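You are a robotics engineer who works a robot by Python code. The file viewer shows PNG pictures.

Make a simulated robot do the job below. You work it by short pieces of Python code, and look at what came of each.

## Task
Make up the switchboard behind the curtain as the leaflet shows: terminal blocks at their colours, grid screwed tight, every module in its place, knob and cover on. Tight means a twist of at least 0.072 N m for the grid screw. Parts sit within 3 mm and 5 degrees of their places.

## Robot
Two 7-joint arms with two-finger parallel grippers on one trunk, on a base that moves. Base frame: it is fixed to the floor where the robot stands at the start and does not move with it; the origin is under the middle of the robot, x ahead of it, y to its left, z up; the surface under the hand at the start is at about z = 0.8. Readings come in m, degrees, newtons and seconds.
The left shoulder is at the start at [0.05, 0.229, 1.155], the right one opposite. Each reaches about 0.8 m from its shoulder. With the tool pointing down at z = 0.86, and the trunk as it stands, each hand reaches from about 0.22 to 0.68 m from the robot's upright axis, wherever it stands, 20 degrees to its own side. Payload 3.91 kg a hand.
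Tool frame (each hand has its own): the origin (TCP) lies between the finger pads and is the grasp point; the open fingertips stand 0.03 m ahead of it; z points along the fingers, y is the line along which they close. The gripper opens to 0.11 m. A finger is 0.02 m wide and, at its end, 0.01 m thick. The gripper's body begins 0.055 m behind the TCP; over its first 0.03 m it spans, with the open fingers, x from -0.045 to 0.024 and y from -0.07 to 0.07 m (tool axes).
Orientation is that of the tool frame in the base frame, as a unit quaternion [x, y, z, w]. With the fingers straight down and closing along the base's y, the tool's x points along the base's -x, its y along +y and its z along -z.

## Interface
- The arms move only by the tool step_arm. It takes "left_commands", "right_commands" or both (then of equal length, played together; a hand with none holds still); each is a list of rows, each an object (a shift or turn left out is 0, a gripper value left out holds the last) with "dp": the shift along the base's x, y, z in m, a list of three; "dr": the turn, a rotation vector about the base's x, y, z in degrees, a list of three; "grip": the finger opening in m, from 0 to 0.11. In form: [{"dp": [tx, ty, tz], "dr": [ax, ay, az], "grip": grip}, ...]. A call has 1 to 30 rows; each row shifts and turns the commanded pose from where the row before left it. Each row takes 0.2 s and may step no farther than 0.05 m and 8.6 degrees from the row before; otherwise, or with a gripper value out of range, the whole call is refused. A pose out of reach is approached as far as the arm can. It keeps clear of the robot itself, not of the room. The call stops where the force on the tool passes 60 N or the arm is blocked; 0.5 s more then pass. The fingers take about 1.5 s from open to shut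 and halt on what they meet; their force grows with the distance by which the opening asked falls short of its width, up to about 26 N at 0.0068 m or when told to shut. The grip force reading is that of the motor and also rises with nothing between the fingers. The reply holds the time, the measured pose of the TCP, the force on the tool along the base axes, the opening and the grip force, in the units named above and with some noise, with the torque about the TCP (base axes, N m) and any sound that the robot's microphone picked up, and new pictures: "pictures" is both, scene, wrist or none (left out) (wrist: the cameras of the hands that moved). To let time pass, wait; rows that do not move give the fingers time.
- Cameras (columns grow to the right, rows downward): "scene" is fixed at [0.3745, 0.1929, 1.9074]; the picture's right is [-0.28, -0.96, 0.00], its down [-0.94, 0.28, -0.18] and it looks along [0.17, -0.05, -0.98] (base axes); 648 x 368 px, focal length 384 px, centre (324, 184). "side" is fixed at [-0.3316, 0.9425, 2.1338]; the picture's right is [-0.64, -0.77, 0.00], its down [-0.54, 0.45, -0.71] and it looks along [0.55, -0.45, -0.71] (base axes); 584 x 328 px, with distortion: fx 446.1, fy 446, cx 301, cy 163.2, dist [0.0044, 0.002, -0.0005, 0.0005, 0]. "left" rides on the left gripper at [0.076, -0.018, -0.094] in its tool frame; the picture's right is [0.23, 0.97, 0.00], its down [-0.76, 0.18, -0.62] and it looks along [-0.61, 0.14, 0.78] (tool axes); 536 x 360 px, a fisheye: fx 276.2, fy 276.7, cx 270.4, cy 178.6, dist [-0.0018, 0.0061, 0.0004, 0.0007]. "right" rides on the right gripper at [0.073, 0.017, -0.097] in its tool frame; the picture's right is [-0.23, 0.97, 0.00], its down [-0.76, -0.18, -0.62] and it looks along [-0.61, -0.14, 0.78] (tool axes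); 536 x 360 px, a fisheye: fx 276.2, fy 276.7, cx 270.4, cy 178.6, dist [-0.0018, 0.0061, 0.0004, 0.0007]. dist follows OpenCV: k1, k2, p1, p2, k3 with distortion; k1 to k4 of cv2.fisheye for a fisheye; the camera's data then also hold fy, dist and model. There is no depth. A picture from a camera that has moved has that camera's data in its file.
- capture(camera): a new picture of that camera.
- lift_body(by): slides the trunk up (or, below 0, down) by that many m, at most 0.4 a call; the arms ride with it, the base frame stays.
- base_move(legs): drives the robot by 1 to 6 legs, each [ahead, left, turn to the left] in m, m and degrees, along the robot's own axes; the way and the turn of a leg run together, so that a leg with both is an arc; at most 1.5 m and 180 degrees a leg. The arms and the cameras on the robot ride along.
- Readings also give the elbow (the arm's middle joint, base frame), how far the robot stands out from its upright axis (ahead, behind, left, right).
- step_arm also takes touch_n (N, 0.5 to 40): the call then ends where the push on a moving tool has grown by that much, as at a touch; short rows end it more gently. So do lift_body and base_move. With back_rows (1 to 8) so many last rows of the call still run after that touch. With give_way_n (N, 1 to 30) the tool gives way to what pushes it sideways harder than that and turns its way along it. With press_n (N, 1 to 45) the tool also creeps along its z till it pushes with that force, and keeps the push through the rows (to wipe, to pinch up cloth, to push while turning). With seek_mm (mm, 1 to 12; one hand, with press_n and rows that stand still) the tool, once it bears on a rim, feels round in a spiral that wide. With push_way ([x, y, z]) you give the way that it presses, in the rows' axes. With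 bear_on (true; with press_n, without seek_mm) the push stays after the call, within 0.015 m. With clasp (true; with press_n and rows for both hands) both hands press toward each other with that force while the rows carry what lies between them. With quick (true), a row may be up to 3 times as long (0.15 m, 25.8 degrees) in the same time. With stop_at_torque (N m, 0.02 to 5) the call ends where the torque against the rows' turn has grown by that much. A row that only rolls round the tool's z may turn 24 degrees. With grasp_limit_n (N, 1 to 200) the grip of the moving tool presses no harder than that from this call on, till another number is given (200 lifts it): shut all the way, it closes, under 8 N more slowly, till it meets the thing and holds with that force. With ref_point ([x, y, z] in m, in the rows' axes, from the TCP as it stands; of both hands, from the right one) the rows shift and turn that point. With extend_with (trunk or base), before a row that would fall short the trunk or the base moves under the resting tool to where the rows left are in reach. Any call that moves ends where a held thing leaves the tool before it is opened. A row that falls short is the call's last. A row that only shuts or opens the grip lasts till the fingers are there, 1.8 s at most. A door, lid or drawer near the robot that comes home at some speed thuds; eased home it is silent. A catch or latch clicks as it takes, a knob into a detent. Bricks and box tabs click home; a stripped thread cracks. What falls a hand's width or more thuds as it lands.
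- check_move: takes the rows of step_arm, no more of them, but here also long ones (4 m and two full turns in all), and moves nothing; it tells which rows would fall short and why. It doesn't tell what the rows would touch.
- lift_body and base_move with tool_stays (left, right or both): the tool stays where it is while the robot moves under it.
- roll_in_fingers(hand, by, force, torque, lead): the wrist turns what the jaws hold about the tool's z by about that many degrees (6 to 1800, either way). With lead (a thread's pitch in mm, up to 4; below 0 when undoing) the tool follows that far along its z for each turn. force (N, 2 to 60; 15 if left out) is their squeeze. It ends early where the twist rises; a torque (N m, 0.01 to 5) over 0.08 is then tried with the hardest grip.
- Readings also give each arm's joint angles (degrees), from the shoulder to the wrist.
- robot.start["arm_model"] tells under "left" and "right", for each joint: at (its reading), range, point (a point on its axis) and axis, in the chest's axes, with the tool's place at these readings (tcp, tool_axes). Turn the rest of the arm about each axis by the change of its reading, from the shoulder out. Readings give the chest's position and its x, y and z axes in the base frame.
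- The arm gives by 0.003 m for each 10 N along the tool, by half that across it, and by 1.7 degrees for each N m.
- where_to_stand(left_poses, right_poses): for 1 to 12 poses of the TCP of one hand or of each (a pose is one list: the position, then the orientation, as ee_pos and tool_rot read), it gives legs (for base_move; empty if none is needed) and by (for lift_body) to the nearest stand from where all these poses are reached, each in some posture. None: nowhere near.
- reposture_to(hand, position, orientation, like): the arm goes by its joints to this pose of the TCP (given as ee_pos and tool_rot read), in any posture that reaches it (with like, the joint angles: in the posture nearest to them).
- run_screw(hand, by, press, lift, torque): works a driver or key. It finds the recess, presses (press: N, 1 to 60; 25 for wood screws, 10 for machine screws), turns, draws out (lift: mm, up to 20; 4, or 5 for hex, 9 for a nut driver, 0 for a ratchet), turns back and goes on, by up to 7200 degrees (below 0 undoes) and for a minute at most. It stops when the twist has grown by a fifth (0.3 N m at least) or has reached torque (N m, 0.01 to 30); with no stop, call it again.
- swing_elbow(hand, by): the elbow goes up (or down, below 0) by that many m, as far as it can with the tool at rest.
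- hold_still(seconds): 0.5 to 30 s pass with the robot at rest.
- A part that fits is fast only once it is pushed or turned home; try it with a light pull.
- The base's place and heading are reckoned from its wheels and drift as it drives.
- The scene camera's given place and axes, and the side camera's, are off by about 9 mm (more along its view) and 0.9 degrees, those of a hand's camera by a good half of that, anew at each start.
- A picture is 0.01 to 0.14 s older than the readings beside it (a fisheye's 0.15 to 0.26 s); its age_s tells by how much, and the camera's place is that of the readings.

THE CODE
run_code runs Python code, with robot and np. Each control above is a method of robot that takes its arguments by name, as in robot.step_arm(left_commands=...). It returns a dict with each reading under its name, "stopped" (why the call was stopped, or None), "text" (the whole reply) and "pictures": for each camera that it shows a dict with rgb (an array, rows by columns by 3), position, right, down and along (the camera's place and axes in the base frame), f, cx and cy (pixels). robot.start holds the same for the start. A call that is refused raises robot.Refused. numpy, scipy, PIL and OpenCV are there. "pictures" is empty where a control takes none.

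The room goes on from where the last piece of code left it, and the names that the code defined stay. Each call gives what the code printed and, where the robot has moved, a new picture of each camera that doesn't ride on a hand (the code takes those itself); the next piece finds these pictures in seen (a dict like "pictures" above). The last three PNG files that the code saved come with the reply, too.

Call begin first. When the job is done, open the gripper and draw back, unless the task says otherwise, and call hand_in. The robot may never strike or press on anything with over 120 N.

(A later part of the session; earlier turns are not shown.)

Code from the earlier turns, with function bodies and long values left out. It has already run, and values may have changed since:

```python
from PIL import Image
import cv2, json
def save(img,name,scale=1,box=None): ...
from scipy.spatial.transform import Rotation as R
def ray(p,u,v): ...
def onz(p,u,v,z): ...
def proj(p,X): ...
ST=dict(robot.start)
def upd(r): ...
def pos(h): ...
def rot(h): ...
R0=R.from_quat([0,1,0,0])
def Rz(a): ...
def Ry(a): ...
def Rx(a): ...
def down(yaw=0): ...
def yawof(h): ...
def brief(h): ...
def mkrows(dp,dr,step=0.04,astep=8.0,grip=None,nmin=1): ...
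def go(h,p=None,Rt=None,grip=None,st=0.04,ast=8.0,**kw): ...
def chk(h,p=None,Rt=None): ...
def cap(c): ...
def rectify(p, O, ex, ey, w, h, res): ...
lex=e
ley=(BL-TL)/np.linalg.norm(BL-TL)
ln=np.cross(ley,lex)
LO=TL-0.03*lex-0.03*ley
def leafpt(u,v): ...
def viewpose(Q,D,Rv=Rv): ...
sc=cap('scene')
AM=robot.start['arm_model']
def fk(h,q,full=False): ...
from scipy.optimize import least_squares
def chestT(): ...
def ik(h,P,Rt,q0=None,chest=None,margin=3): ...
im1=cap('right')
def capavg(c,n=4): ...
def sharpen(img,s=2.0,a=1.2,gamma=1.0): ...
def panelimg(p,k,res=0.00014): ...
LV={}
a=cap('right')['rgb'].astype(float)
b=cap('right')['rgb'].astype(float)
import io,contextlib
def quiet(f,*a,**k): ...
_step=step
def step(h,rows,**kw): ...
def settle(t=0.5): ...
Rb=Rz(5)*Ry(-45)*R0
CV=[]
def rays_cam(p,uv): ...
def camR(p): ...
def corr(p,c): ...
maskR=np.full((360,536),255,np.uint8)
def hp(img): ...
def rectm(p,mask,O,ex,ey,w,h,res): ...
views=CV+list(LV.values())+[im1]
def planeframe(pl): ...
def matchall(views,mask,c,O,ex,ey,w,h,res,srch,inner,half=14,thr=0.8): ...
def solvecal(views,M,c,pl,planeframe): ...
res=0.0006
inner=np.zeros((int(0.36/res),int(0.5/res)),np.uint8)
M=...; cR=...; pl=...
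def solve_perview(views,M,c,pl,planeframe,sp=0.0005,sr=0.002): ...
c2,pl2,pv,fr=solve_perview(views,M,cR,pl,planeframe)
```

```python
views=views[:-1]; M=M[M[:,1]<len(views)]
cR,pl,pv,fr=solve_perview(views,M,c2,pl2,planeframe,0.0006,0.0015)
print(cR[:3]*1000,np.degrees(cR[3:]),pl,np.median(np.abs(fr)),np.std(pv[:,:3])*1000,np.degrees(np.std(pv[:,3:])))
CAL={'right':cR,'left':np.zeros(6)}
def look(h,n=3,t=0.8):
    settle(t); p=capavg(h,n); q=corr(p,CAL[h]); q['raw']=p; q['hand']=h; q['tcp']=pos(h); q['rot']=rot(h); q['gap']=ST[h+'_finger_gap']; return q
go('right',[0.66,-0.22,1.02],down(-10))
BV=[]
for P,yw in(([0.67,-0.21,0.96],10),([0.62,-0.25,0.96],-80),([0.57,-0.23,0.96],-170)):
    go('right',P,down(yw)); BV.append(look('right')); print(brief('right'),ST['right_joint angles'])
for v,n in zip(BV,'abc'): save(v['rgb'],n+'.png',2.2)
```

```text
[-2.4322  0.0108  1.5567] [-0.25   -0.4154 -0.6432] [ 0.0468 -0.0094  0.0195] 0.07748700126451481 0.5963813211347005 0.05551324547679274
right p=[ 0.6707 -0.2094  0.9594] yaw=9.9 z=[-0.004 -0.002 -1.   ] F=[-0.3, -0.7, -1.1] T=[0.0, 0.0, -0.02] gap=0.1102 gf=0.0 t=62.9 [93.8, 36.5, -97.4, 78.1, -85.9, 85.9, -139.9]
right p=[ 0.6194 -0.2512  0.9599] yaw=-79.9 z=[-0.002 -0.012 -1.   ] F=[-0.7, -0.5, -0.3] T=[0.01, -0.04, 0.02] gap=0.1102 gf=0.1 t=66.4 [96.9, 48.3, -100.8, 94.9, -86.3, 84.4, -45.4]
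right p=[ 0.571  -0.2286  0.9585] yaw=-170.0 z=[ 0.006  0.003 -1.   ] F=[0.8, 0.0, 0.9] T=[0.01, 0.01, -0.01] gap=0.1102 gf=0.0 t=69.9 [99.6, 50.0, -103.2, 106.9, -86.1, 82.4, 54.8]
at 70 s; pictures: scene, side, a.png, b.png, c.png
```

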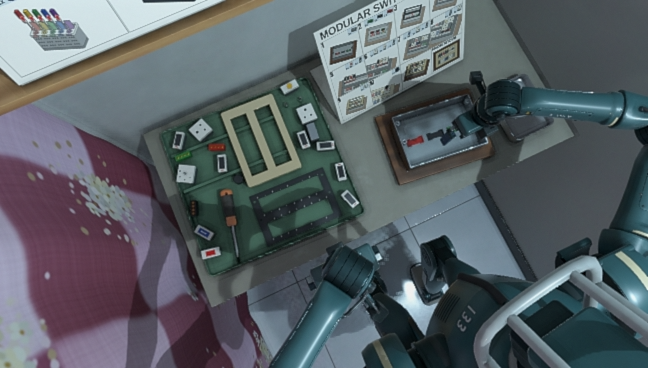

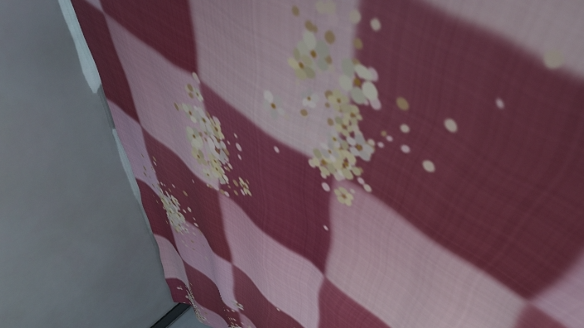

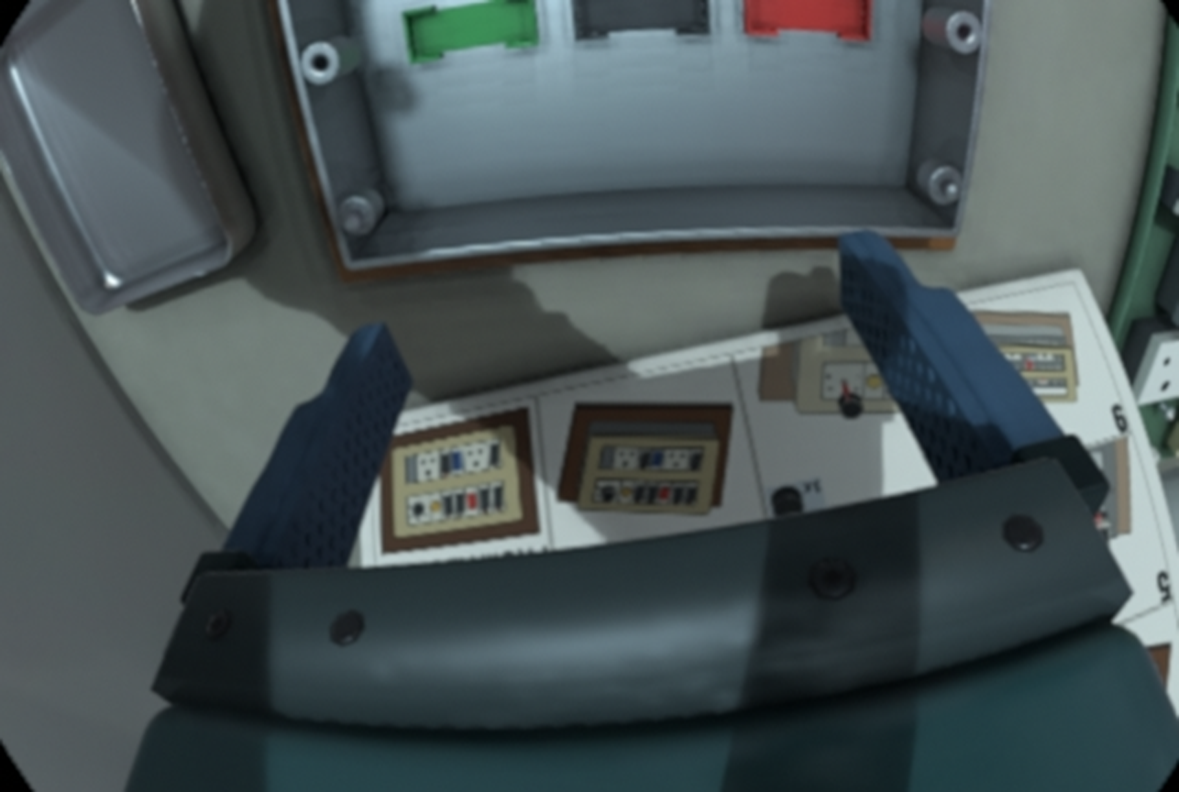

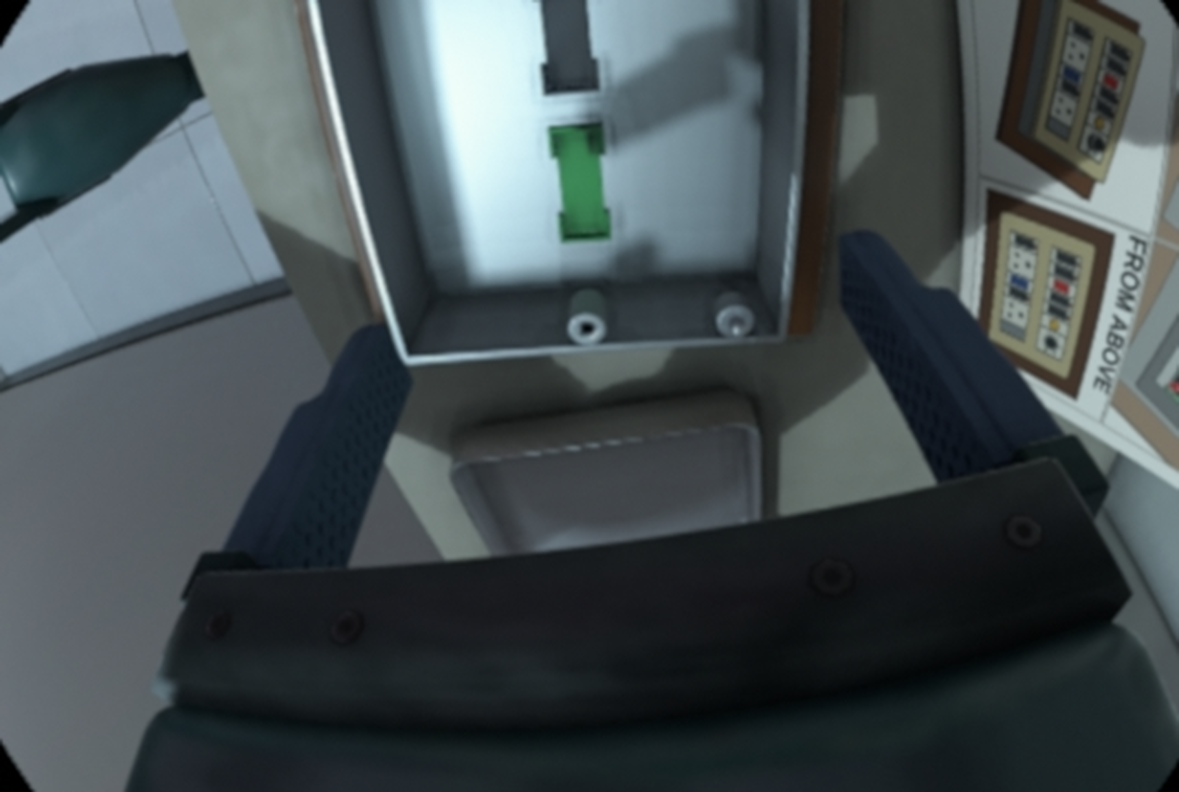

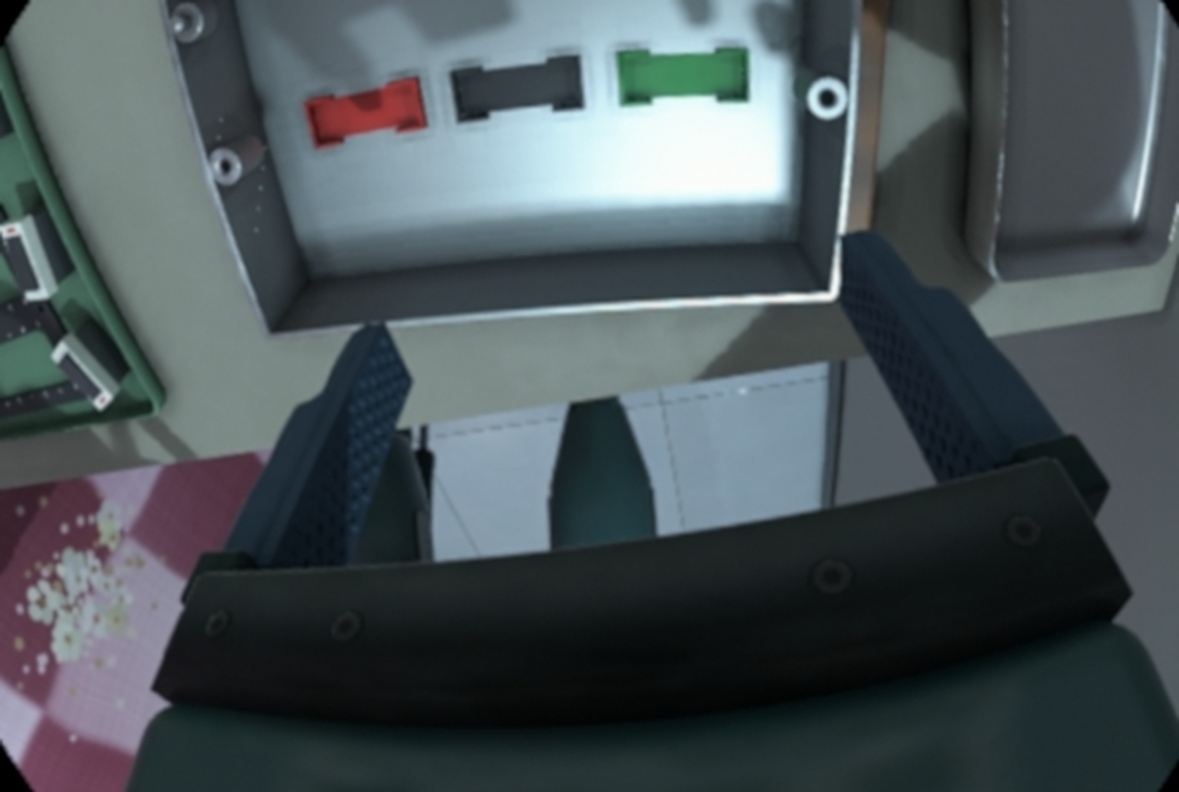

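```python
def px(U,V,s): return ((U+.5)/s-.5,(V+.5)/s-.5)
def tri(obs):
    A=np.zeros((3,3));b=np.zeros(3); L=[]
    for p,(u,v) in obs:
        d=ray(p,u,v); d/=np.linalg.norm(d); Pm=np.eye(3)-np.outer(d,d); A+=Pm; b+=Pm@p['position']; L.append((Pm,p['position']))
    X=np.linalg.solve(A,b); return X,np.round([np.linalg.norm(Pm@(X-c))*1000 for Pm,c in L],2)
a_,b_,c_=BV
for n,o in dict(bossR=[(a_,320,62),(b_,587,327),(c_,827,98)],bossL=[(a_,963,31),(c_,225,166)],rimFR=[(a_,350,268),(b_,783,339)],rimNR=[(b_,408,361),(c_,835,297)],pinR=[(a_,352,220),(b_,736,329)],pinL=[(a_,951,187),(c_,180,24)],g1=[(b_,549,125),(c_,621,105)],g2=[(b_,610,238),(c_,748,47)]).items():
    print(n,*tri([(p_,px(U,V,2.2)) for p_,U,V in o]))
```

```text
bossR [ 0.6108 -0.2964  0.8678] [0.38 0.62 0.28]
bossL [ 0.6043 -0.0922  0.8674] [0.14 0.14]
rimFR [ 0.6835 -0.3007  0.872 ] [0.49 0.49]
rimNR [ 0.5413 -0.3059  0.8722] [0.82 0.82]
pinR [ 0.6642 -0.2934  0.8757] [0.52 0.52]
pinL [ 0.659  -0.0886  0.8689] [0.04 0.04]
g1 [ 0.5991 -0.2322  0.8248] [0.58 0.58]
g2 [ 0.6211 -0.2792  0.8284] [0.37 0.37]
at 70 s; pictures: none, as the robot has not moved
```

```python
from PIL import ImageDraw
def axes2(yaw):
    c,s=np.cos(np.radians(yaw)),np.sin(np.radians(yaw)); return np.array([c,s,0]),np.array([-s,c,0])
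def top(p,C,z,w,h,res,yaw=0,grid=None,gamma=0.8,sh=0.8,marks=None):
    ax,ay=axes2(yaw); O=np.array([C[0],C[1],z])+ax*h/2+ay*w/2
    img=rectify(p,O,-ay,-ax,w,h,res)
    dist=np.linalg.norm(np.array([C[0],C[1],z])-p['position'])
    img=sharpen(img,max(0.8,1.2*dist/p['f']/res),sh,gamma)
    if grid or marks:
        im=Image.fromarray(img); d=ImageDraw.Draw(im,'RGBA'); W,H=im.size
        if grid:
            for k in range(-int(w/2/grid),int(w/2/grid)+1):
                u=W/2-k*grid/res; d.line([(u,0),(u,H)],fill=(255,255,0,110 if k==0 else 45)); d.text((u+2,2),f'{k*grid*1000:.0f}',fill=(255,255,0,255))
            for k in range(-int(h/2/grid),int(h/2/grid)+1):
                v=H/2-k*grid/res; d.line([(0,v),(W,v)],fill=(255,255,0,110 if k==0 else 45)); d.text((2,v+2),f'{k*grid*1000:.0f}',fill=(255,255,0,255))
        img=np.array(im)
    return img
go('right',[0.58,-0.15,1.03],down(-120))
TV=[]
for P,yw in(([0.56,0.0,1.0],-120),([0.62,0.03,1.0],-40)):
    print(ik('right',P,down(yw)))
print(brief('left'),ST['left_elbow'])
for P,yw in(([0.6,0.25,1.0],0),([0.65,0.35,1.0],0),([0.55,0.4,1.0],0),([0.7,0.2,1.0],0)):
    print(ik('left',P,down(yw)))
```

```text
(array([ 99.0235,  11.0387, -96.1218,  82.7932, -80.6509,  86.8192,  19.7458]), np.float64(0.0007576946168191964))
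(array([ 96.3141,   1.1105, -94.4337,  59.3399, -82.3738,  89.5344, -73.3207]), np.float64(0.0006209828427782703))
left p=[0.342  0.1732 1.121 ] yaw=8.8 z=[ 0.    -0.002 -1.   ] F=[0.0, 0.2, -0.1] T=[-0.02, 0.0, -0.02] gap=0.1099 gf=0.1 t=71.7 [0.1414, 0.3886, 1.3596]
(array([ -63.    ,  144.    ,   51.9447,   80.2826,  -64.2757,   72.7074, -155.3728]), np.float64(6.151662576882212))
(array([ -63.    ,  144.    ,   43.7134,   65.5844,  -60.2481,   68.3988, -169.    ]), np.float64(28.66161849922059))
(array([ -63.    ,  125.634 ,   53.9802,   78.641 ,  -73.4591,   79.7384, -169.    ]), np.float64(7.394800752225258))
(array([ -63.    ,  144.    ,   53.0893,   81.3174,  -66.1298,   56.0505, -153.3501]), np.float64(82.47021949659619))
at 72 s; pictures: scene, side
```

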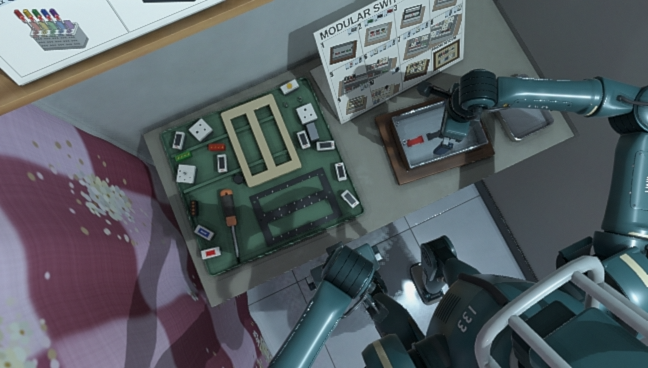

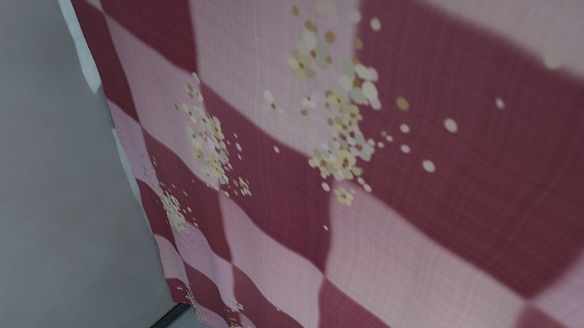

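```python
print(onz(sc,*(np.array(px(419,568,4))+[300,0]),0.868),onz(sc,*(np.array(px(699,476,4))+[300,0]),0.868))
parts0=dict(sw1=(195,360),sock1=(283,319),green=(212,425),red=(347,388),sw2=(368,453),reg=(225,495),knob=(434,515),black=(255,632),blue=(296,731),ind=(323,812),drv=(392,630),tip=(433,850),cover=(524,362),grid=(663,625),yellow=(638,147),scr1=(623,218),scr2=(679,196),sock2=(707,254),blank=(730,327),sw3=(695,360),sw4=(783,382),sw5=(843,485),sw6=(880,595))
for k,(U,V) in parts0.items():
    print(k,onz(sc,*(np.array(px(U,V,4))+[130,50]),0.82))
rng=np.random.default_rng(0)
def multi(h,P,Rt,n=12,chest=None):
    rg=np.array(AM[h]['range']); out=[]
    for i in range(n):
        q,err=ik(h,P,Rt,rng.uniform(rg[:,0]*0.8,rg[:,1]*0.8),chest)
        if err<1:
            c,Rc=chestT() if chest is None else chest
            out.append((q,c+Rc@fk(h,q,True)[2][3]))
    return out
for q,el in multi('left',[0.45,0.2,1.05],down(0),20): print(np.round(q),el)
```

```text
[ 0.6106 -0.1123  0.868 ] [ 0.6187 -0.3249  0.868 ]
sw1 [0.8156 0.5098 0.82  ]
sock1 [0.8281 0.4405 0.82  ]
green [0.7639 0.5085 0.82  ]
red [0.7632 0.4075 0.82  ]
sw2 [0.7112 0.4043 0.82  ]
reg [0.7101 0.511  0.82  ]
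knob [0.653  0.3694 0.82  ]
black [0.6066 0.5124 0.82  ]
blue [0.53   0.5004 0.82  ]
ind [0.4699 0.4952 0.82  ]
drv [0.5804 0.4185 0.82  ]
tip [0.423 0.428 0.82 ]
cover [0.7456 0.2779 0.82  ]
grid [0.5292 0.2324 0.82  ]
yellow [0.8846 0.1524 0.82  ]
scr1 [0.8331 0.1783 0.82  ]
scr2 [0.838  0.1333 0.82  ]
sock2 [0.788  0.1258 0.82  ]
blank [0.7285 0.1251 0.82  ]
sw3 [0.7115 0.1568 0.82  ]
sw4 [0.6771 0.0995 0.82  ]
sw5 [0.5906 0.0797 0.82  ]
sw6 [0.506  0.0777 0.82  ]
[  89.   55.  -72.  117.  -83.  105. -126.] [0.2661 0.4234 1.1583]
[ 103.   56.  -89.  117.  -78.   97. -127.] [0.2559 0.4259 1.1987]
[  79.   52.  -60.  117.   93. -112.   55.] [0.2749 0.4163 1.1265]
[-31. 142.  32. 117. 127. -63.  38.] [0.225  0.3556 1.3644]
[ 106.   56.  -93.  117.  -77.   95. -127.] [0.2537 0.4255 1.2077]
[  79.   52.  -60.  117.   93. -112.   55.] [0.2749 0.4163 1.1265]
[  79.   52.  -60.  117.   93. -112.   55.] [0.2749 0.4163 1.1265]
[  79.   52.  -60.  117.   93. -112.   55.] [0.2749 0.4163 1.1265]
[  79.   52.  -60.  117.  -87.  112. -125.] [0.2748 0.4164 1.1265]
at 72 s; pictures: none, as the robot has not moved
```

```python
def jpath(h,q1,q0=None,n=9):
    q0=np.array(ST[h+'_joint angles']) if q0 is None else q0; c,Rc=chestT()
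    for t in np.linspace(0,1,n):
        P,Rt,pts,_=fk(h,q0+(q1-q0)*t,True); print(round(t,2),'tcp',c+Rc@P,'el',c+Rc@pts[3],'wr',c+Rc@pts[5])
go('right',[0.55,-0.25,1.03],down(-90))
qL,err=ik('left',[0.45,0.17,1.12],down(8),[100,55,-85,117,-80,98,-120]); print(qL,err); jpath('left',qL)
```

```text
[ 107.3784   49.0591  -81.5229  112.4326  -70.6633  105.1607 -113.8909] 5.76382815260352e-05
0.0 tcp [0.342  0.1726 1.1196] el [0.1395 0.3897 1.3579] wr [0.342  0.1727 1.3096]
0.12 tcp [0.347  0.2276 1.1375] el [0.0842 0.4173 1.3205] wr [0.3292 0.2431 1.326 ]
0.25 tcp [0.3467 0.266  1.1385] el [0.0544 0.4394 1.2674] wr [0.3162 0.3022 1.3225]
0.38 tcp [0.3526 0.2826 1.1271] el [0.0544 0.4551 1.2111] wr [0.3166 0.3411 1.3042]
0.5 tcp [0.3687 0.2772 1.1127] el [0.0826 0.4637 1.1648] wr [0.3361 0.3538 1.2835]
0.62 tcp [0.3916 0.254  1.1034] el [0.1315 0.4638 1.1396] wr [0.3702 0.3381 1.2724]
0.75 tcp [0.4148 0.2213 1.1019] el [0.1895 0.4544 1.1419] wr [0.4073 0.2965 1.2763]
0.88 tcp [0.4342 0.1899 1.1075] el [0.2436 0.4347 1.1721] wr [0.4357 0.2367 1.2916]
1.0 tcp [0.45 0.17 1.12] el [0.2819 0.4044 1.2252] wr [0.45 0.17 1.31]
at 73 s; pictures: scene, side
```

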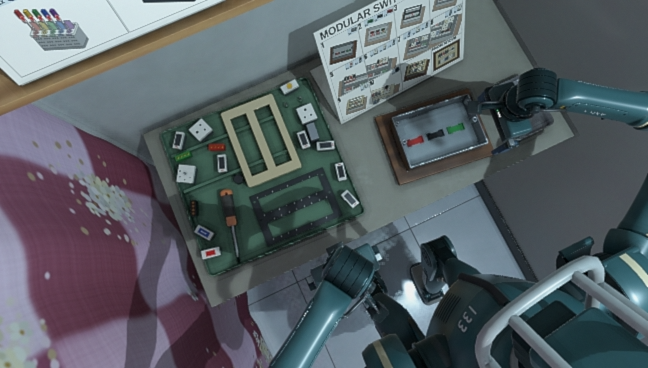

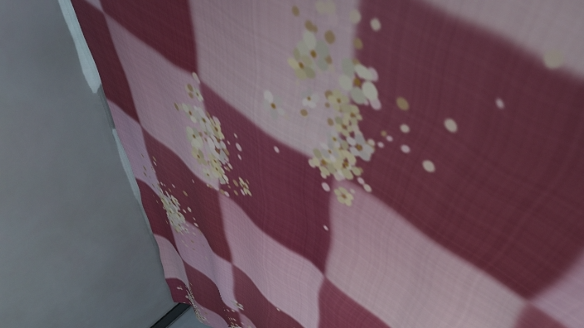

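```python
go('left',[0.34,0.17,1.12],down(45)); c1=look('left')
print(ST['left_elbow'],ST['left_joint angles'])
go('left',[0.42,0.20,1.08],down(45)); c2=look('left')
print(ST['left_elbow'],ST['left_joint angles'])
save(c1['rgb'],'a.png',2); save(c2['rgb'],'b.png',2)
```

```text
[0.1275, 0.3726, 1.3826] [-8.8, 134.8, 35.7, 133.9, -43.3, 73.8, -88.6]
[0.1923, 0.3749, 1.3608] [-25.4, 136.1, 34.7, 121.7, -53.7, 70.2, -94.5]
at 77 s; pictures: scene, side, a.png, b.png
```

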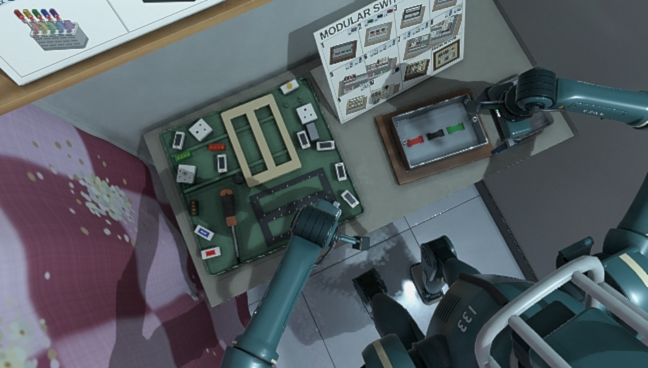

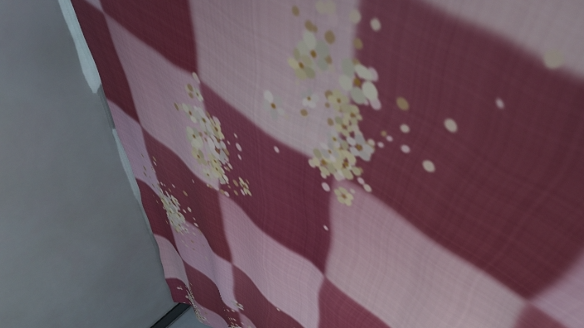

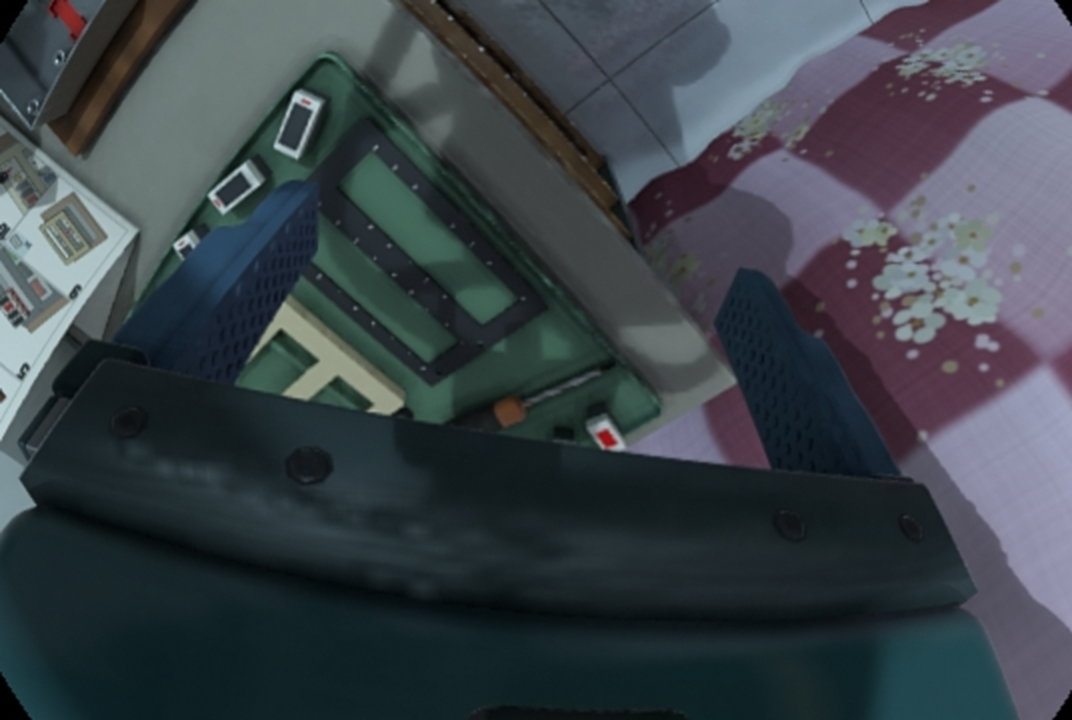

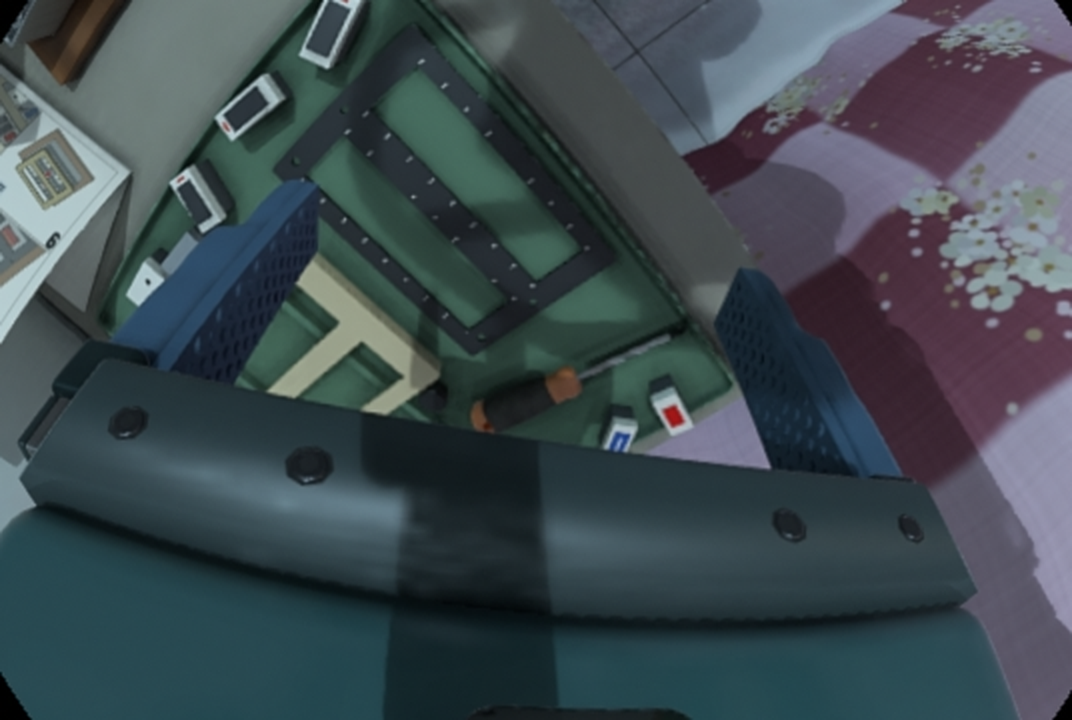

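```python
for n,o in dict(fl1=[(c1,917,323),(c2,994,291)],fl2=[(c1,868,233),(c2,930,200)],dot=[(c1,923,436),(c2,1013,408)],fl3=[(c1,971,233),(c2,1041,199)],fl4=[(c1,945,62),(c2,986,38)],red=[(c1,606,438),(c2,672,416)],gridc=[(c1,546,310),(c2,615,258)],gridc2=[(c1,433,385),(c2,474,353)],gridc3=[(c1,368,117),(c2,415,25)],leaf=[(c1,138,232),(c2,131,174)]).items():
    print(n,*tri([(p_,px(U,V,2)) for p_,U,V in o]))
print(onz(c1,*px(736,382,2),0.8),onz(c1,*px(640,250,2),0.8),onz(c1,*px(400,0,2),0.8), onz(BV[2],*px(830,360,2.2),0.8))
```

```text
fl1 [0.108  0.5465 0.8068] [0.82 0.82]
fl2 [0.0839 0.5289 0.6497] [1.35 1.35]
dot [0.1665 0.5666 0.9224] [1.17 1.17]
fl3 [-0.0071  0.5125  0.7566] [0.78 0.78]
fl4 [-0.2937  0.5022  0.3424] [0.44 0.44]
red [0.457  0.4778 0.8358] [0.55 0.55]
gridc [0.4307 0.3195 0.8282] [1.32 1.32]
gridc2 [0.5696 0.3395 0.8211] [0.64 0.64]
gridc3 [0.4573 0.1109 0.809 ] [0.01 0.01]
leaf [0.7175 0.0407 0.8058] [0.29 0.29]
[0.3184 0.5157 0.8   ] [0.3404 0.3268 0.8   ] [0.3864 0.0533 0.8   ] [ 0.4606 -0.3409  0.8   ]
at 77 s; pictures: none, as the robot has not moved
```

```python
go('right',[0.55,-0.17,1.05],down(-90)); print(ST['right_elbow'])
r=upd(robot.base_move(legs=[[0.0,-0.06,0]])); print(r['stopped'],ST['robot x, y, heading'],ST['right_elbow'])
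Pt=[0.48,0.15,1.10]
qL,err=ik('left',Pt,down(8),[100,55,-85,117,-80,98,-120]); print(qL,err); jpath('left',qL,n=6)
r=upd(robot.reposture_to(hand='left',position=Pt,orientation=list(down(8).as_quat()),like=[float(x) for x in qL])); print(r['text'])
```

```text
[0.444, -0.4482, 1.2206]
None [0.1075, -0.1429, 8.7] [0.4535, -0.5083, 1.218]
[ 104.2039   53.2288  -83.089   109.0104  -75.6318  104.2696 -122.5836] 4.8574444412784574e-05
0.0 tcp [0.429  0.1413 1.0799] el [0.202  0.3158 1.3612] wr [0.4294 0.1415 1.2699]
0.2 tcp [0.4061 0.2535 1.1117] el [0.0978 0.3617 1.3158] wr [0.3822 0.2654 1.2998]
0.4 tcp [0.3891 0.2905 1.0899] el [0.0629 0.392  1.2267] wr [0.3547 0.335  1.2714]
0.6 tcp [0.4129 0.2596 1.0627] el [0.1077 0.4045 1.1532] wr [0.3872 0.3313 1.2367]
0.8 tcp [0.4519 0.1971 1.0662] el [0.1984 0.3945 1.1444] wr [0.447  0.2592 1.2457]
1.0 tcp [0.48 0.15 1.1 ] el [0.277  0.3573 1.2113] wr [0.48 0.15 1.29]
time_s: 84.4
left_ee_pos: [0.4797, 0.151, 1.1006]
left_tool_rot: [-0.069, 0.998, 0.001, 0.0]
left_contact_force: [1.4, -0.4, -0.2]
left_wrist_torque: [-0.02, -0.03, 0.0]
left_finger_gap: 0.1099
left_gripper_force: 0.1
left_joint angles: [102.0, 52.8, -80.3, 108.9, -76.6, 105.7, -122.2]
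left_elbow: [0.2779, 0.3593, 1.2093]
right_ee_pos: [0.5605, -0.2292, 1.0495]
right_tool_rot: [0.705, 0.709, -0.001, -0.001]
right_contact_force: [0.0, 0.0, 0.7]
right_wrist_torque: [-0.02, 0.01, -0.03]
right_finger_gap: 0.1102
right_gripper_force: 0.0
right_joint angles: [103.9, 41.4, -92.7, 105.6, -78.1, 93.5, -17.3]
right_elbow: [0.456, -0.5104, 1.2182]
trunk travel left (down, up): [-0.379, 0.124]
robot x, y, heading: [0.1075, -0.1432, 8.7]
stands out: [0.507, 0.295, 0.529, 0.479]
chest position: [0.1053, -0.1396, 1.1598]
chest axes: [[0.9885, 0.1515, 0.0001], [-0.1515, 0.9885, -0.0001], [-0.0001, 0.0001, 1.0]]
at 84 s; pictures: scene, side
```

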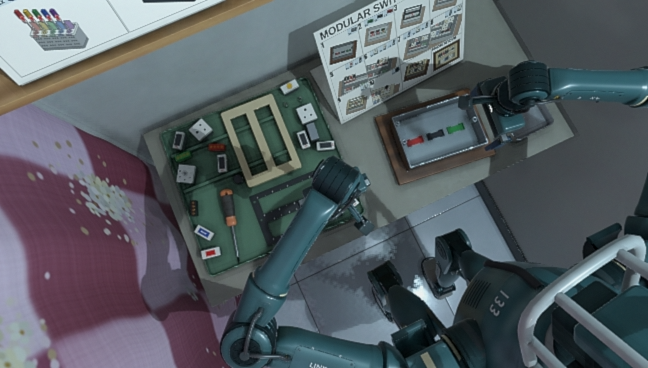

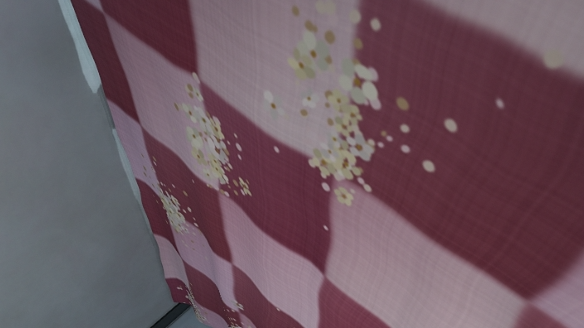

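```python
go('right',[0.55,-0.30,1.05],down(-10)); print(ST['right_elbow'])
Rb=Rz(5)*Ry(-45)*R0
PL=[0.715,-0.05,1.01]
q=None
for roll in range(0,300,40):
    q,err=ik('left',PL,Rb*Rz(roll),q); print(roll,np.round(q),round(err,1))
print(chk('left',PL,Rb))
```

```text
[0.4166, -0.5658, 1.1926]
0 [  91.   13.  -94.   82. -132.   70. -105.] 0.0
40 [  99.   11. -105.   82. -124.   64. -140.] 0.0
80 [ 117.    2. -131.   82. -108.   46. -169.] 0.0
120 [ 124.   -3. -144.   92. -132.   37. -169.] 40.2
160 [ 122.    2. -144.   97. -161.   34. -169.] 103.7
200 [ 129.   -4. -144.  103. -161.   36. -169.] 197.8
240 [ 160.  -20. -144.  121. -161.   23. -169.] 276.3
280 [ 167.  -20. -144.  124. -161.   17. -169.] 365.9
every row is in reach
at 87 s; pictures: scene, side
```

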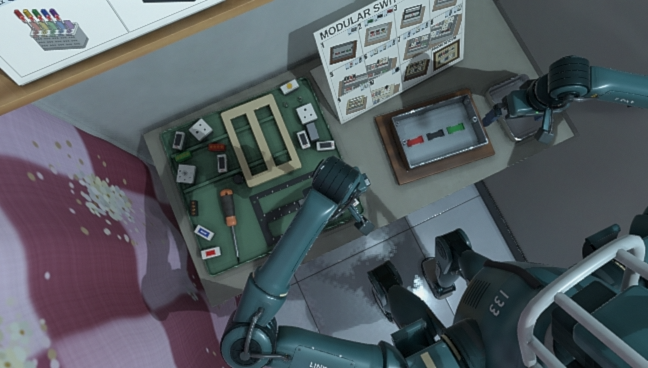

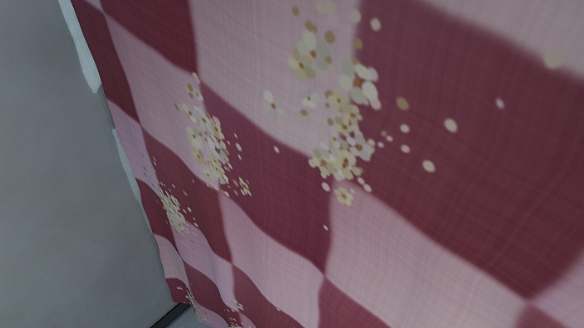

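```python
print(ST['stands out'],ST['right_joint angles'])
print('wall base from wrist view',onz(BV[2],*px(838,365,2.2),0.0),onz(BV[2],*px(832,505,2.2),0.0),onz(BV[2],*px(845,365,2.2),0.08), 'table corner',onz(BV[2],*px(1165,308,2.2),0.8))
def fkw(h,q):
    c,Rc=chestT(); P,Rt,pts,_=fk(h,q,True); return c+Rc@P,R.from_matrix(Rc@Rt),c+pts@Rc.T
for q in ([0,15,0,125,0,60,0],[0,15,0,125,0,-60,0],[0,15,0,125,-90,60,0],[0,15,-20,125,-90,0,0],[10,15,-20,135,-90,0,0]):
    P,Rt,pts,_=fk('right',q,True); print(q,'tcp',P,'z',Rt[:,2],'x',Rt[:,0],'el',pts[3],'wr',pts[5])
```

```text
[0.462, 0.295, 0.529, 0.532] [100.7, 54.6, -87.8, 112.4, -80.2, 97.7, -103.1]
wall base from wrist view [-0.1303 -0.7142  0.    ] [-0.6083 -0.8014  0.    ] [-0.0719 -0.6934  0.08  ] table corner [ 0.499  -0.5912  0.8   ]
[0, 15, 0, 125, 0, 60, 0] tcp [ 0.3107 -0.2198  0.0337] z [-0.087   0.2579  0.9622] x [0.9962 0.0226 0.0841] el [ 0.07   -0.3092 -0.2995] wr [ 0.3272 -0.2688 -0.1491]
[0, 15, 0, 125, 0, -60, 0] tcp [ 0.4994 -0.2896 -0.2267] z [ 0.9063 -0.1095 -0.4083] x [-0.4227 -0.2346 -0.8754] el [ 0.07   -0.3092 -0.2995] wr [ 0.3272 -0.2688 -0.1491]
[0, 15, 0, 125, -90, 60, 0] tcp [ 0.4051 -0.0959 -0.1391] z [0.4096 0.9107 0.0528] x [ 0.7094 -0.3544  0.6092] el [ 0.07   -0.3092 -0.2995] wr [ 0.3272 -0.2689 -0.1491]
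[0, 15, -20, 125, -90, 0, 0] tcp [ 0.4568 -0.0977 -0.0822] z [0.7698 0.4191 0.4815] x [ 0.342  -0.9077  0.2432] el [ 0.0688 -0.3026 -0.3013] wr [ 0.3105 -0.1773 -0.1737]
[10, 15, -20, 135, -90, 0, 0] tcp [ 0.4044 -0.0975  0.0501] z [0.5466 0.4166 0.7264] x [ 0.2946 -0.9077  0.2989] el [ 0.1208 -0.3026 -0.2934] wr [ 0.3005 -0.1766 -0.0879]
at 87 s; pictures: none, as the robot has not moved
```

```python
go('right',[0.55,-0.2,1.08],down(-10)); print(ST['right_elbow'],ST['stands out'],ST['right_joint angles'])
qT=np.array([15,12,-12,135,-60,10,-60.])
jpath('right',qT,n=9)
```

```text
[0.4675, -0.4794, 1.2244] [0.48, 0.295, 0.529, 0.453] [103.3, 35.6, -86.5, 102.9, -76.9, 98.6, -92.7]
0.0 tcp [ 0.5516 -0.1981  1.0786] el [ 0.4675 -0.4821  1.2201] wr [ 0.5515 -0.1975  1.2686]
0.12 tcp [ 0.5063 -0.1257  1.0613] el [ 0.4801 -0.4666  1.1734] wr [ 0.5311 -0.1783  1.2421]
0.25 tcp [ 0.4567 -0.0684  1.0709] el [ 0.4832 -0.4526  1.1232] wr [ 0.5117 -0.17    1.2218]
0.38 tcp [ 0.4161 -0.0316  1.1049] el [ 0.4761 -0.4403  1.0716] wr [ 0.4956 -0.1718  1.2055]
0.5 tcp [ 0.395  -0.0188  1.1545] el [ 0.4586 -0.4298  1.0209] wr [ 0.4837 -0.1829  1.1907]
0.62 tcp [ 0.3987 -0.0312  1.2068] el [ 0.4308 -0.421   0.9732] wr [ 0.4754 -0.202   1.1744]
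0.75 tcp [ 0.4252 -0.0679  1.2479] el [ 0.3934 -0.4138  0.9307] wr [ 0.4683 -0.2277  1.1547]
0.88 tcp [ 0.4658 -0.1257  1.267 ] el [ 0.3476 -0.408   0.8956] wr [ 0.4596 -0.2583  1.1311]
1.0 tcp [ 0.5073 -0.1999  1.2588] el [ 0.2948 -0.4033  0.8696] wr [ 0.4459 -0.292   1.1045]
at 88 s; pictures: scene, side
```

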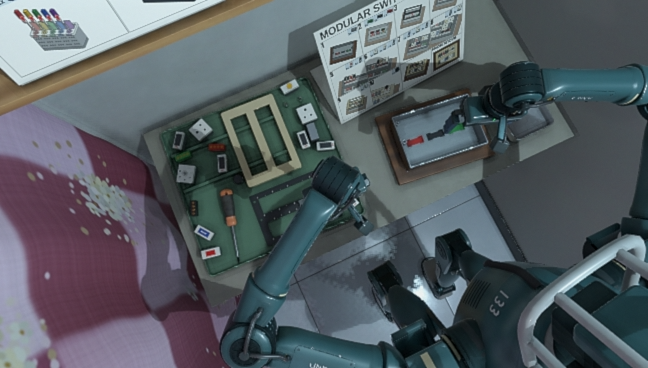

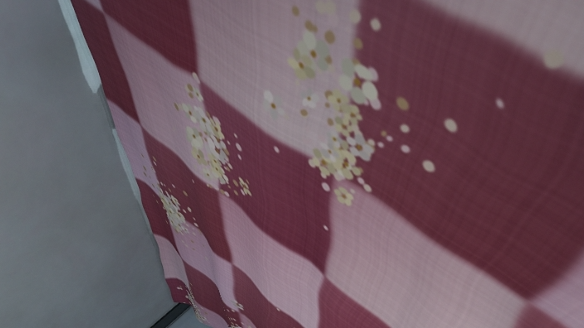

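```python
qT=np.array([5,12,0,135,-40,25,-60.])
jpath('right',qT,n=6)
def reposture(h,q):
    P,Rt,_=fkw(h,q)
    r=upd(robot.reposture_to(hand=h,position=[float(x) for x in P],orientation=[float(x) for x in Rt.as_quat()],like=[float(x) for x in q]))
    print(r['stopped'],ST[h+'_joint angles'],pos(h),ST[h+'_elbow'],ST['stands out']); return r
try: reposture('right',qT)
except robot.Refused as e_: print('refused',e_)
```

```text
0.0 tcp [ 0.5516 -0.1981  1.0786] el [ 0.4675 -0.4821  1.2201] wr [ 0.5515 -0.1975  1.2686]
0.2 tcp [ 0.4618 -0.0964  1.067 ] el [ 0.4825 -0.4583  1.1348] wr [ 0.5211 -0.1755  1.2293]
0.4 tcp [ 0.3931 -0.0497  1.1219] el [ 0.4665 -0.44    1.0442] wr [ 0.5002 -0.1855  1.2006]
0.6 tcp [ 0.3866 -0.0657  1.2001] el [ 0.4186 -0.4273  0.9603] wr [ 0.4897 -0.2221  1.1683]
0.8 tcp [ 0.4361 -0.138   1.2453] el [ 0.3422 -0.4195  0.8948] wr [ 0.4769 -0.2778  1.1232]
1.0 tcp [ 0.4959 -0.2492  1.2277] el [ 0.2448 -0.4151  0.8579] wr [ 0.4447 -0.3428  1.0705]
refused it found no way there; nothing moved
at 88 s; pictures: scene, side
```

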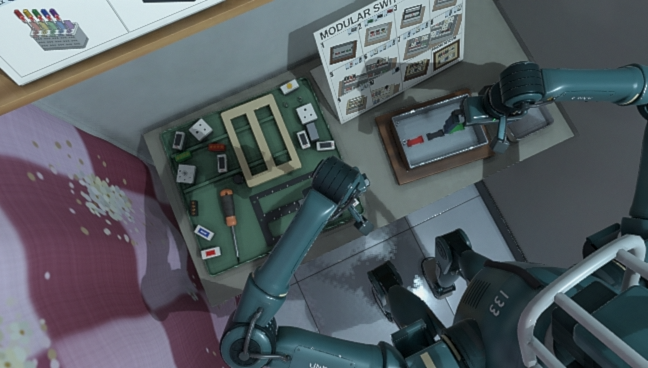

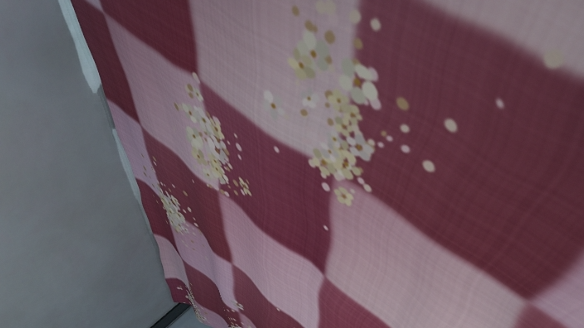

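```python
vias=[np.array([75,35,-62,105,-75,60,-85.]),np.array([40,25,-30,118,-60,35,-70.]),qT]
for q in vias:
    P,Rt,pts=fkw('right',q); print('->',P,pts[3])
    try: reposture('right',q)
    except robot.Refused as e_: print('refused',e_); break
```

```text
-> [ 0.5421 -0.061   1.0998] [ 0.4685 -0.481   1.099 ]
None [80.6, 37.4, -69.5, 105.0, -69.8, 54.9, -87.2] [ 0.542  -0.062   1.1009] [0.4701, -0.4901, 1.1269] [0.493, 0.295, 0.529, 0.47]
-> [ 0.4992 -0.0779  1.2162] [ 0.402  -0.4492  0.9509]
refused it found no way there; nothing moved
at 89 s; pictures: scene, side
```

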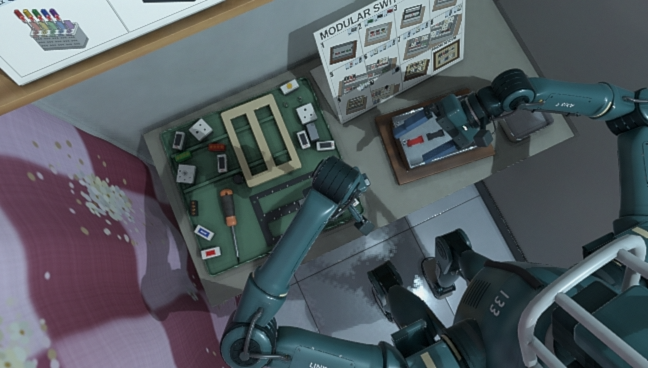

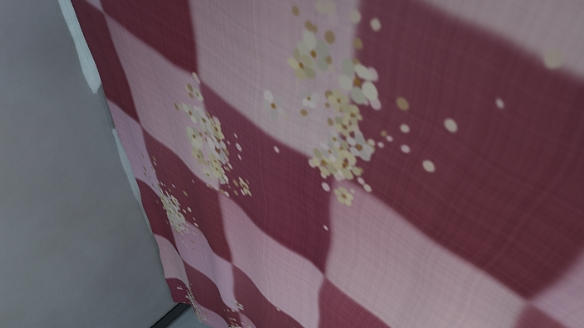

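```python
r=upd(robot.swing_elbow(hand='right',by=-0.12)); print(r['stopped'],ST['right_joint angles'],ST['right_elbow'],ST['stands out'])
P,Rt,pts=fkw('right',qT); print(P,Rt.as_matrix(),chk('right',P,Rt))
print(rot('right').as_matrix())
```

```text
None [55.5, 19.6, -34.1, 105.0, -93.5, 83.6, -82.6] [0.4532, -0.4109, 1.0053] [0.493, 0.295, 0.529, 0.389]
[ 0.4957 -0.2482  1.2281] [[ 0.0912  0.9586  0.2696]
 [-0.8682 -0.0561  0.493 ]
 [ 0.4878 -0.2791  0.8272]] every row is in reach
[[-0.8921  0.4376 -0.1121]
 [ 0.1644  0.5457  0.8217]
 [ 0.4208  0.7146 -0.5588]]
at 91 s; pictures: scene, side
```

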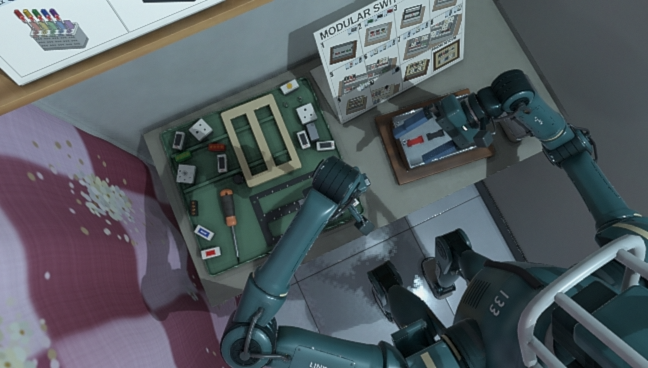

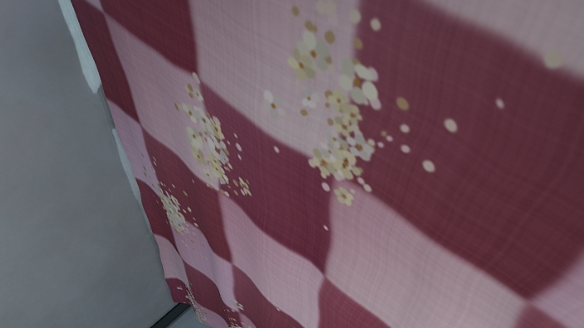

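```python
P0=pos('right');R0_=rot('right'); dr=(Rt*R0_.inv()).as_rotvec()
for t in (0.33,0.66,1.0):
    go('right',P0+(P-P0)*t,R.from_rotvec(dr*t)*R0_); print(ST['right_joint angles'],ST['right_elbow'],ST['stands out'])
go('left',[0.62,0.05,1.07],Rz(5)*Ry(-25)*R0)
CVL=[]
for roll,PL in((40,[0.715,-0.05,1.01]),(0,[0.715,-0.05,1.01]),(-40,[0.72,-0.08,1.01]),(-80,[0.72,-0.08,1.0]),(-120,[0.72,-0.08,1.0]),(-160,[0.72,-0.08,1.0]),(-200,[0.72,-0.08,1.0]),(-240,[0.72,-0.08,1.0])):
    go('left',PL,Rb*Rz(roll)); CVL.append(look('left',2,1.0)['raw']); print(roll,pos('left'),ST['left_joint angles'],ST['left_elbow'])
save(np.vstack([np.hstack([c['rgb'] for c in CVL[i:i+2]]) for i in(0,2,4,6)]),'a.png',0.8)
```

```text
[37.1, 20.6, -14.1, 109.6, -71.6, 74.3, -77.1] [0.3953, -0.4306, 0.9342] [0.487, 0.295, 0.529, 0.397]
[19.1, 13.4, -0.7, 118.4, -56.5, 59.5, -67.0] [0.3191, -0.4096, 0.8803] [0.464, 0.295, 0.529, 0.355]
[4.8, 3.9, 3.6, 135.2, -53.1, 31.0, -48.9] [0.2346, -0.3707, 0.8522] [0.461, 0.295, 0.529, 0.31]
40 [ 0.7146 -0.0515  1.0089] [94.9, 12.3, -99.2, 82.1, -128.0, 66.9, -142.6] [0.4123, 0.1872, 1.1799]
0 [ 0.7132 -0.0499  1.0121] [89.6, 12.6, -91.5, 81.9, -132.8, 72.1, -106.5] [0.4145, 0.1899, 1.1553]
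-40 [ 0.7198 -0.0798  1.0095] [83.7, 7.0, -83.7, 76.8, -139.0, 76.0, -70.4] [0.4211, 0.1592, 1.1251]
-80 [ 0.7201 -0.0805  1.0004] [77.0, 5.9, -75.9, 76.7, -146.3, 79.0, -35.1] [0.4191, 0.153, 1.0949]
-120 [ 0.7207 -0.0794  0.9989] [75.3, 5.9, -74.0, 77.0, -148.1, 79.3, 3.7] [0.4171, 0.153, 1.0859]
-160 [ 0.7192 -0.0791  1.0007] [74.5, 5.7, -72.8, 76.9, -148.6, 79.8, 42.9] [0.4173, 0.1527, 1.0837]
-200 [ 0.7216 -0.0804  1.0005] [75.2, 5.5, -74.1, 76.6, -148.4, 79.3, 84.0] [0.4149, 0.1512, 1.0861]
-240 [ 0.7185 -0.079   1.0015] [73.5, 5.2, -71.2, 77.1, -149.9, 80.8, 122.0] [0.4133, 0.1523, 1.0801]
at 118 s; pictures: scene, side, a.png
```

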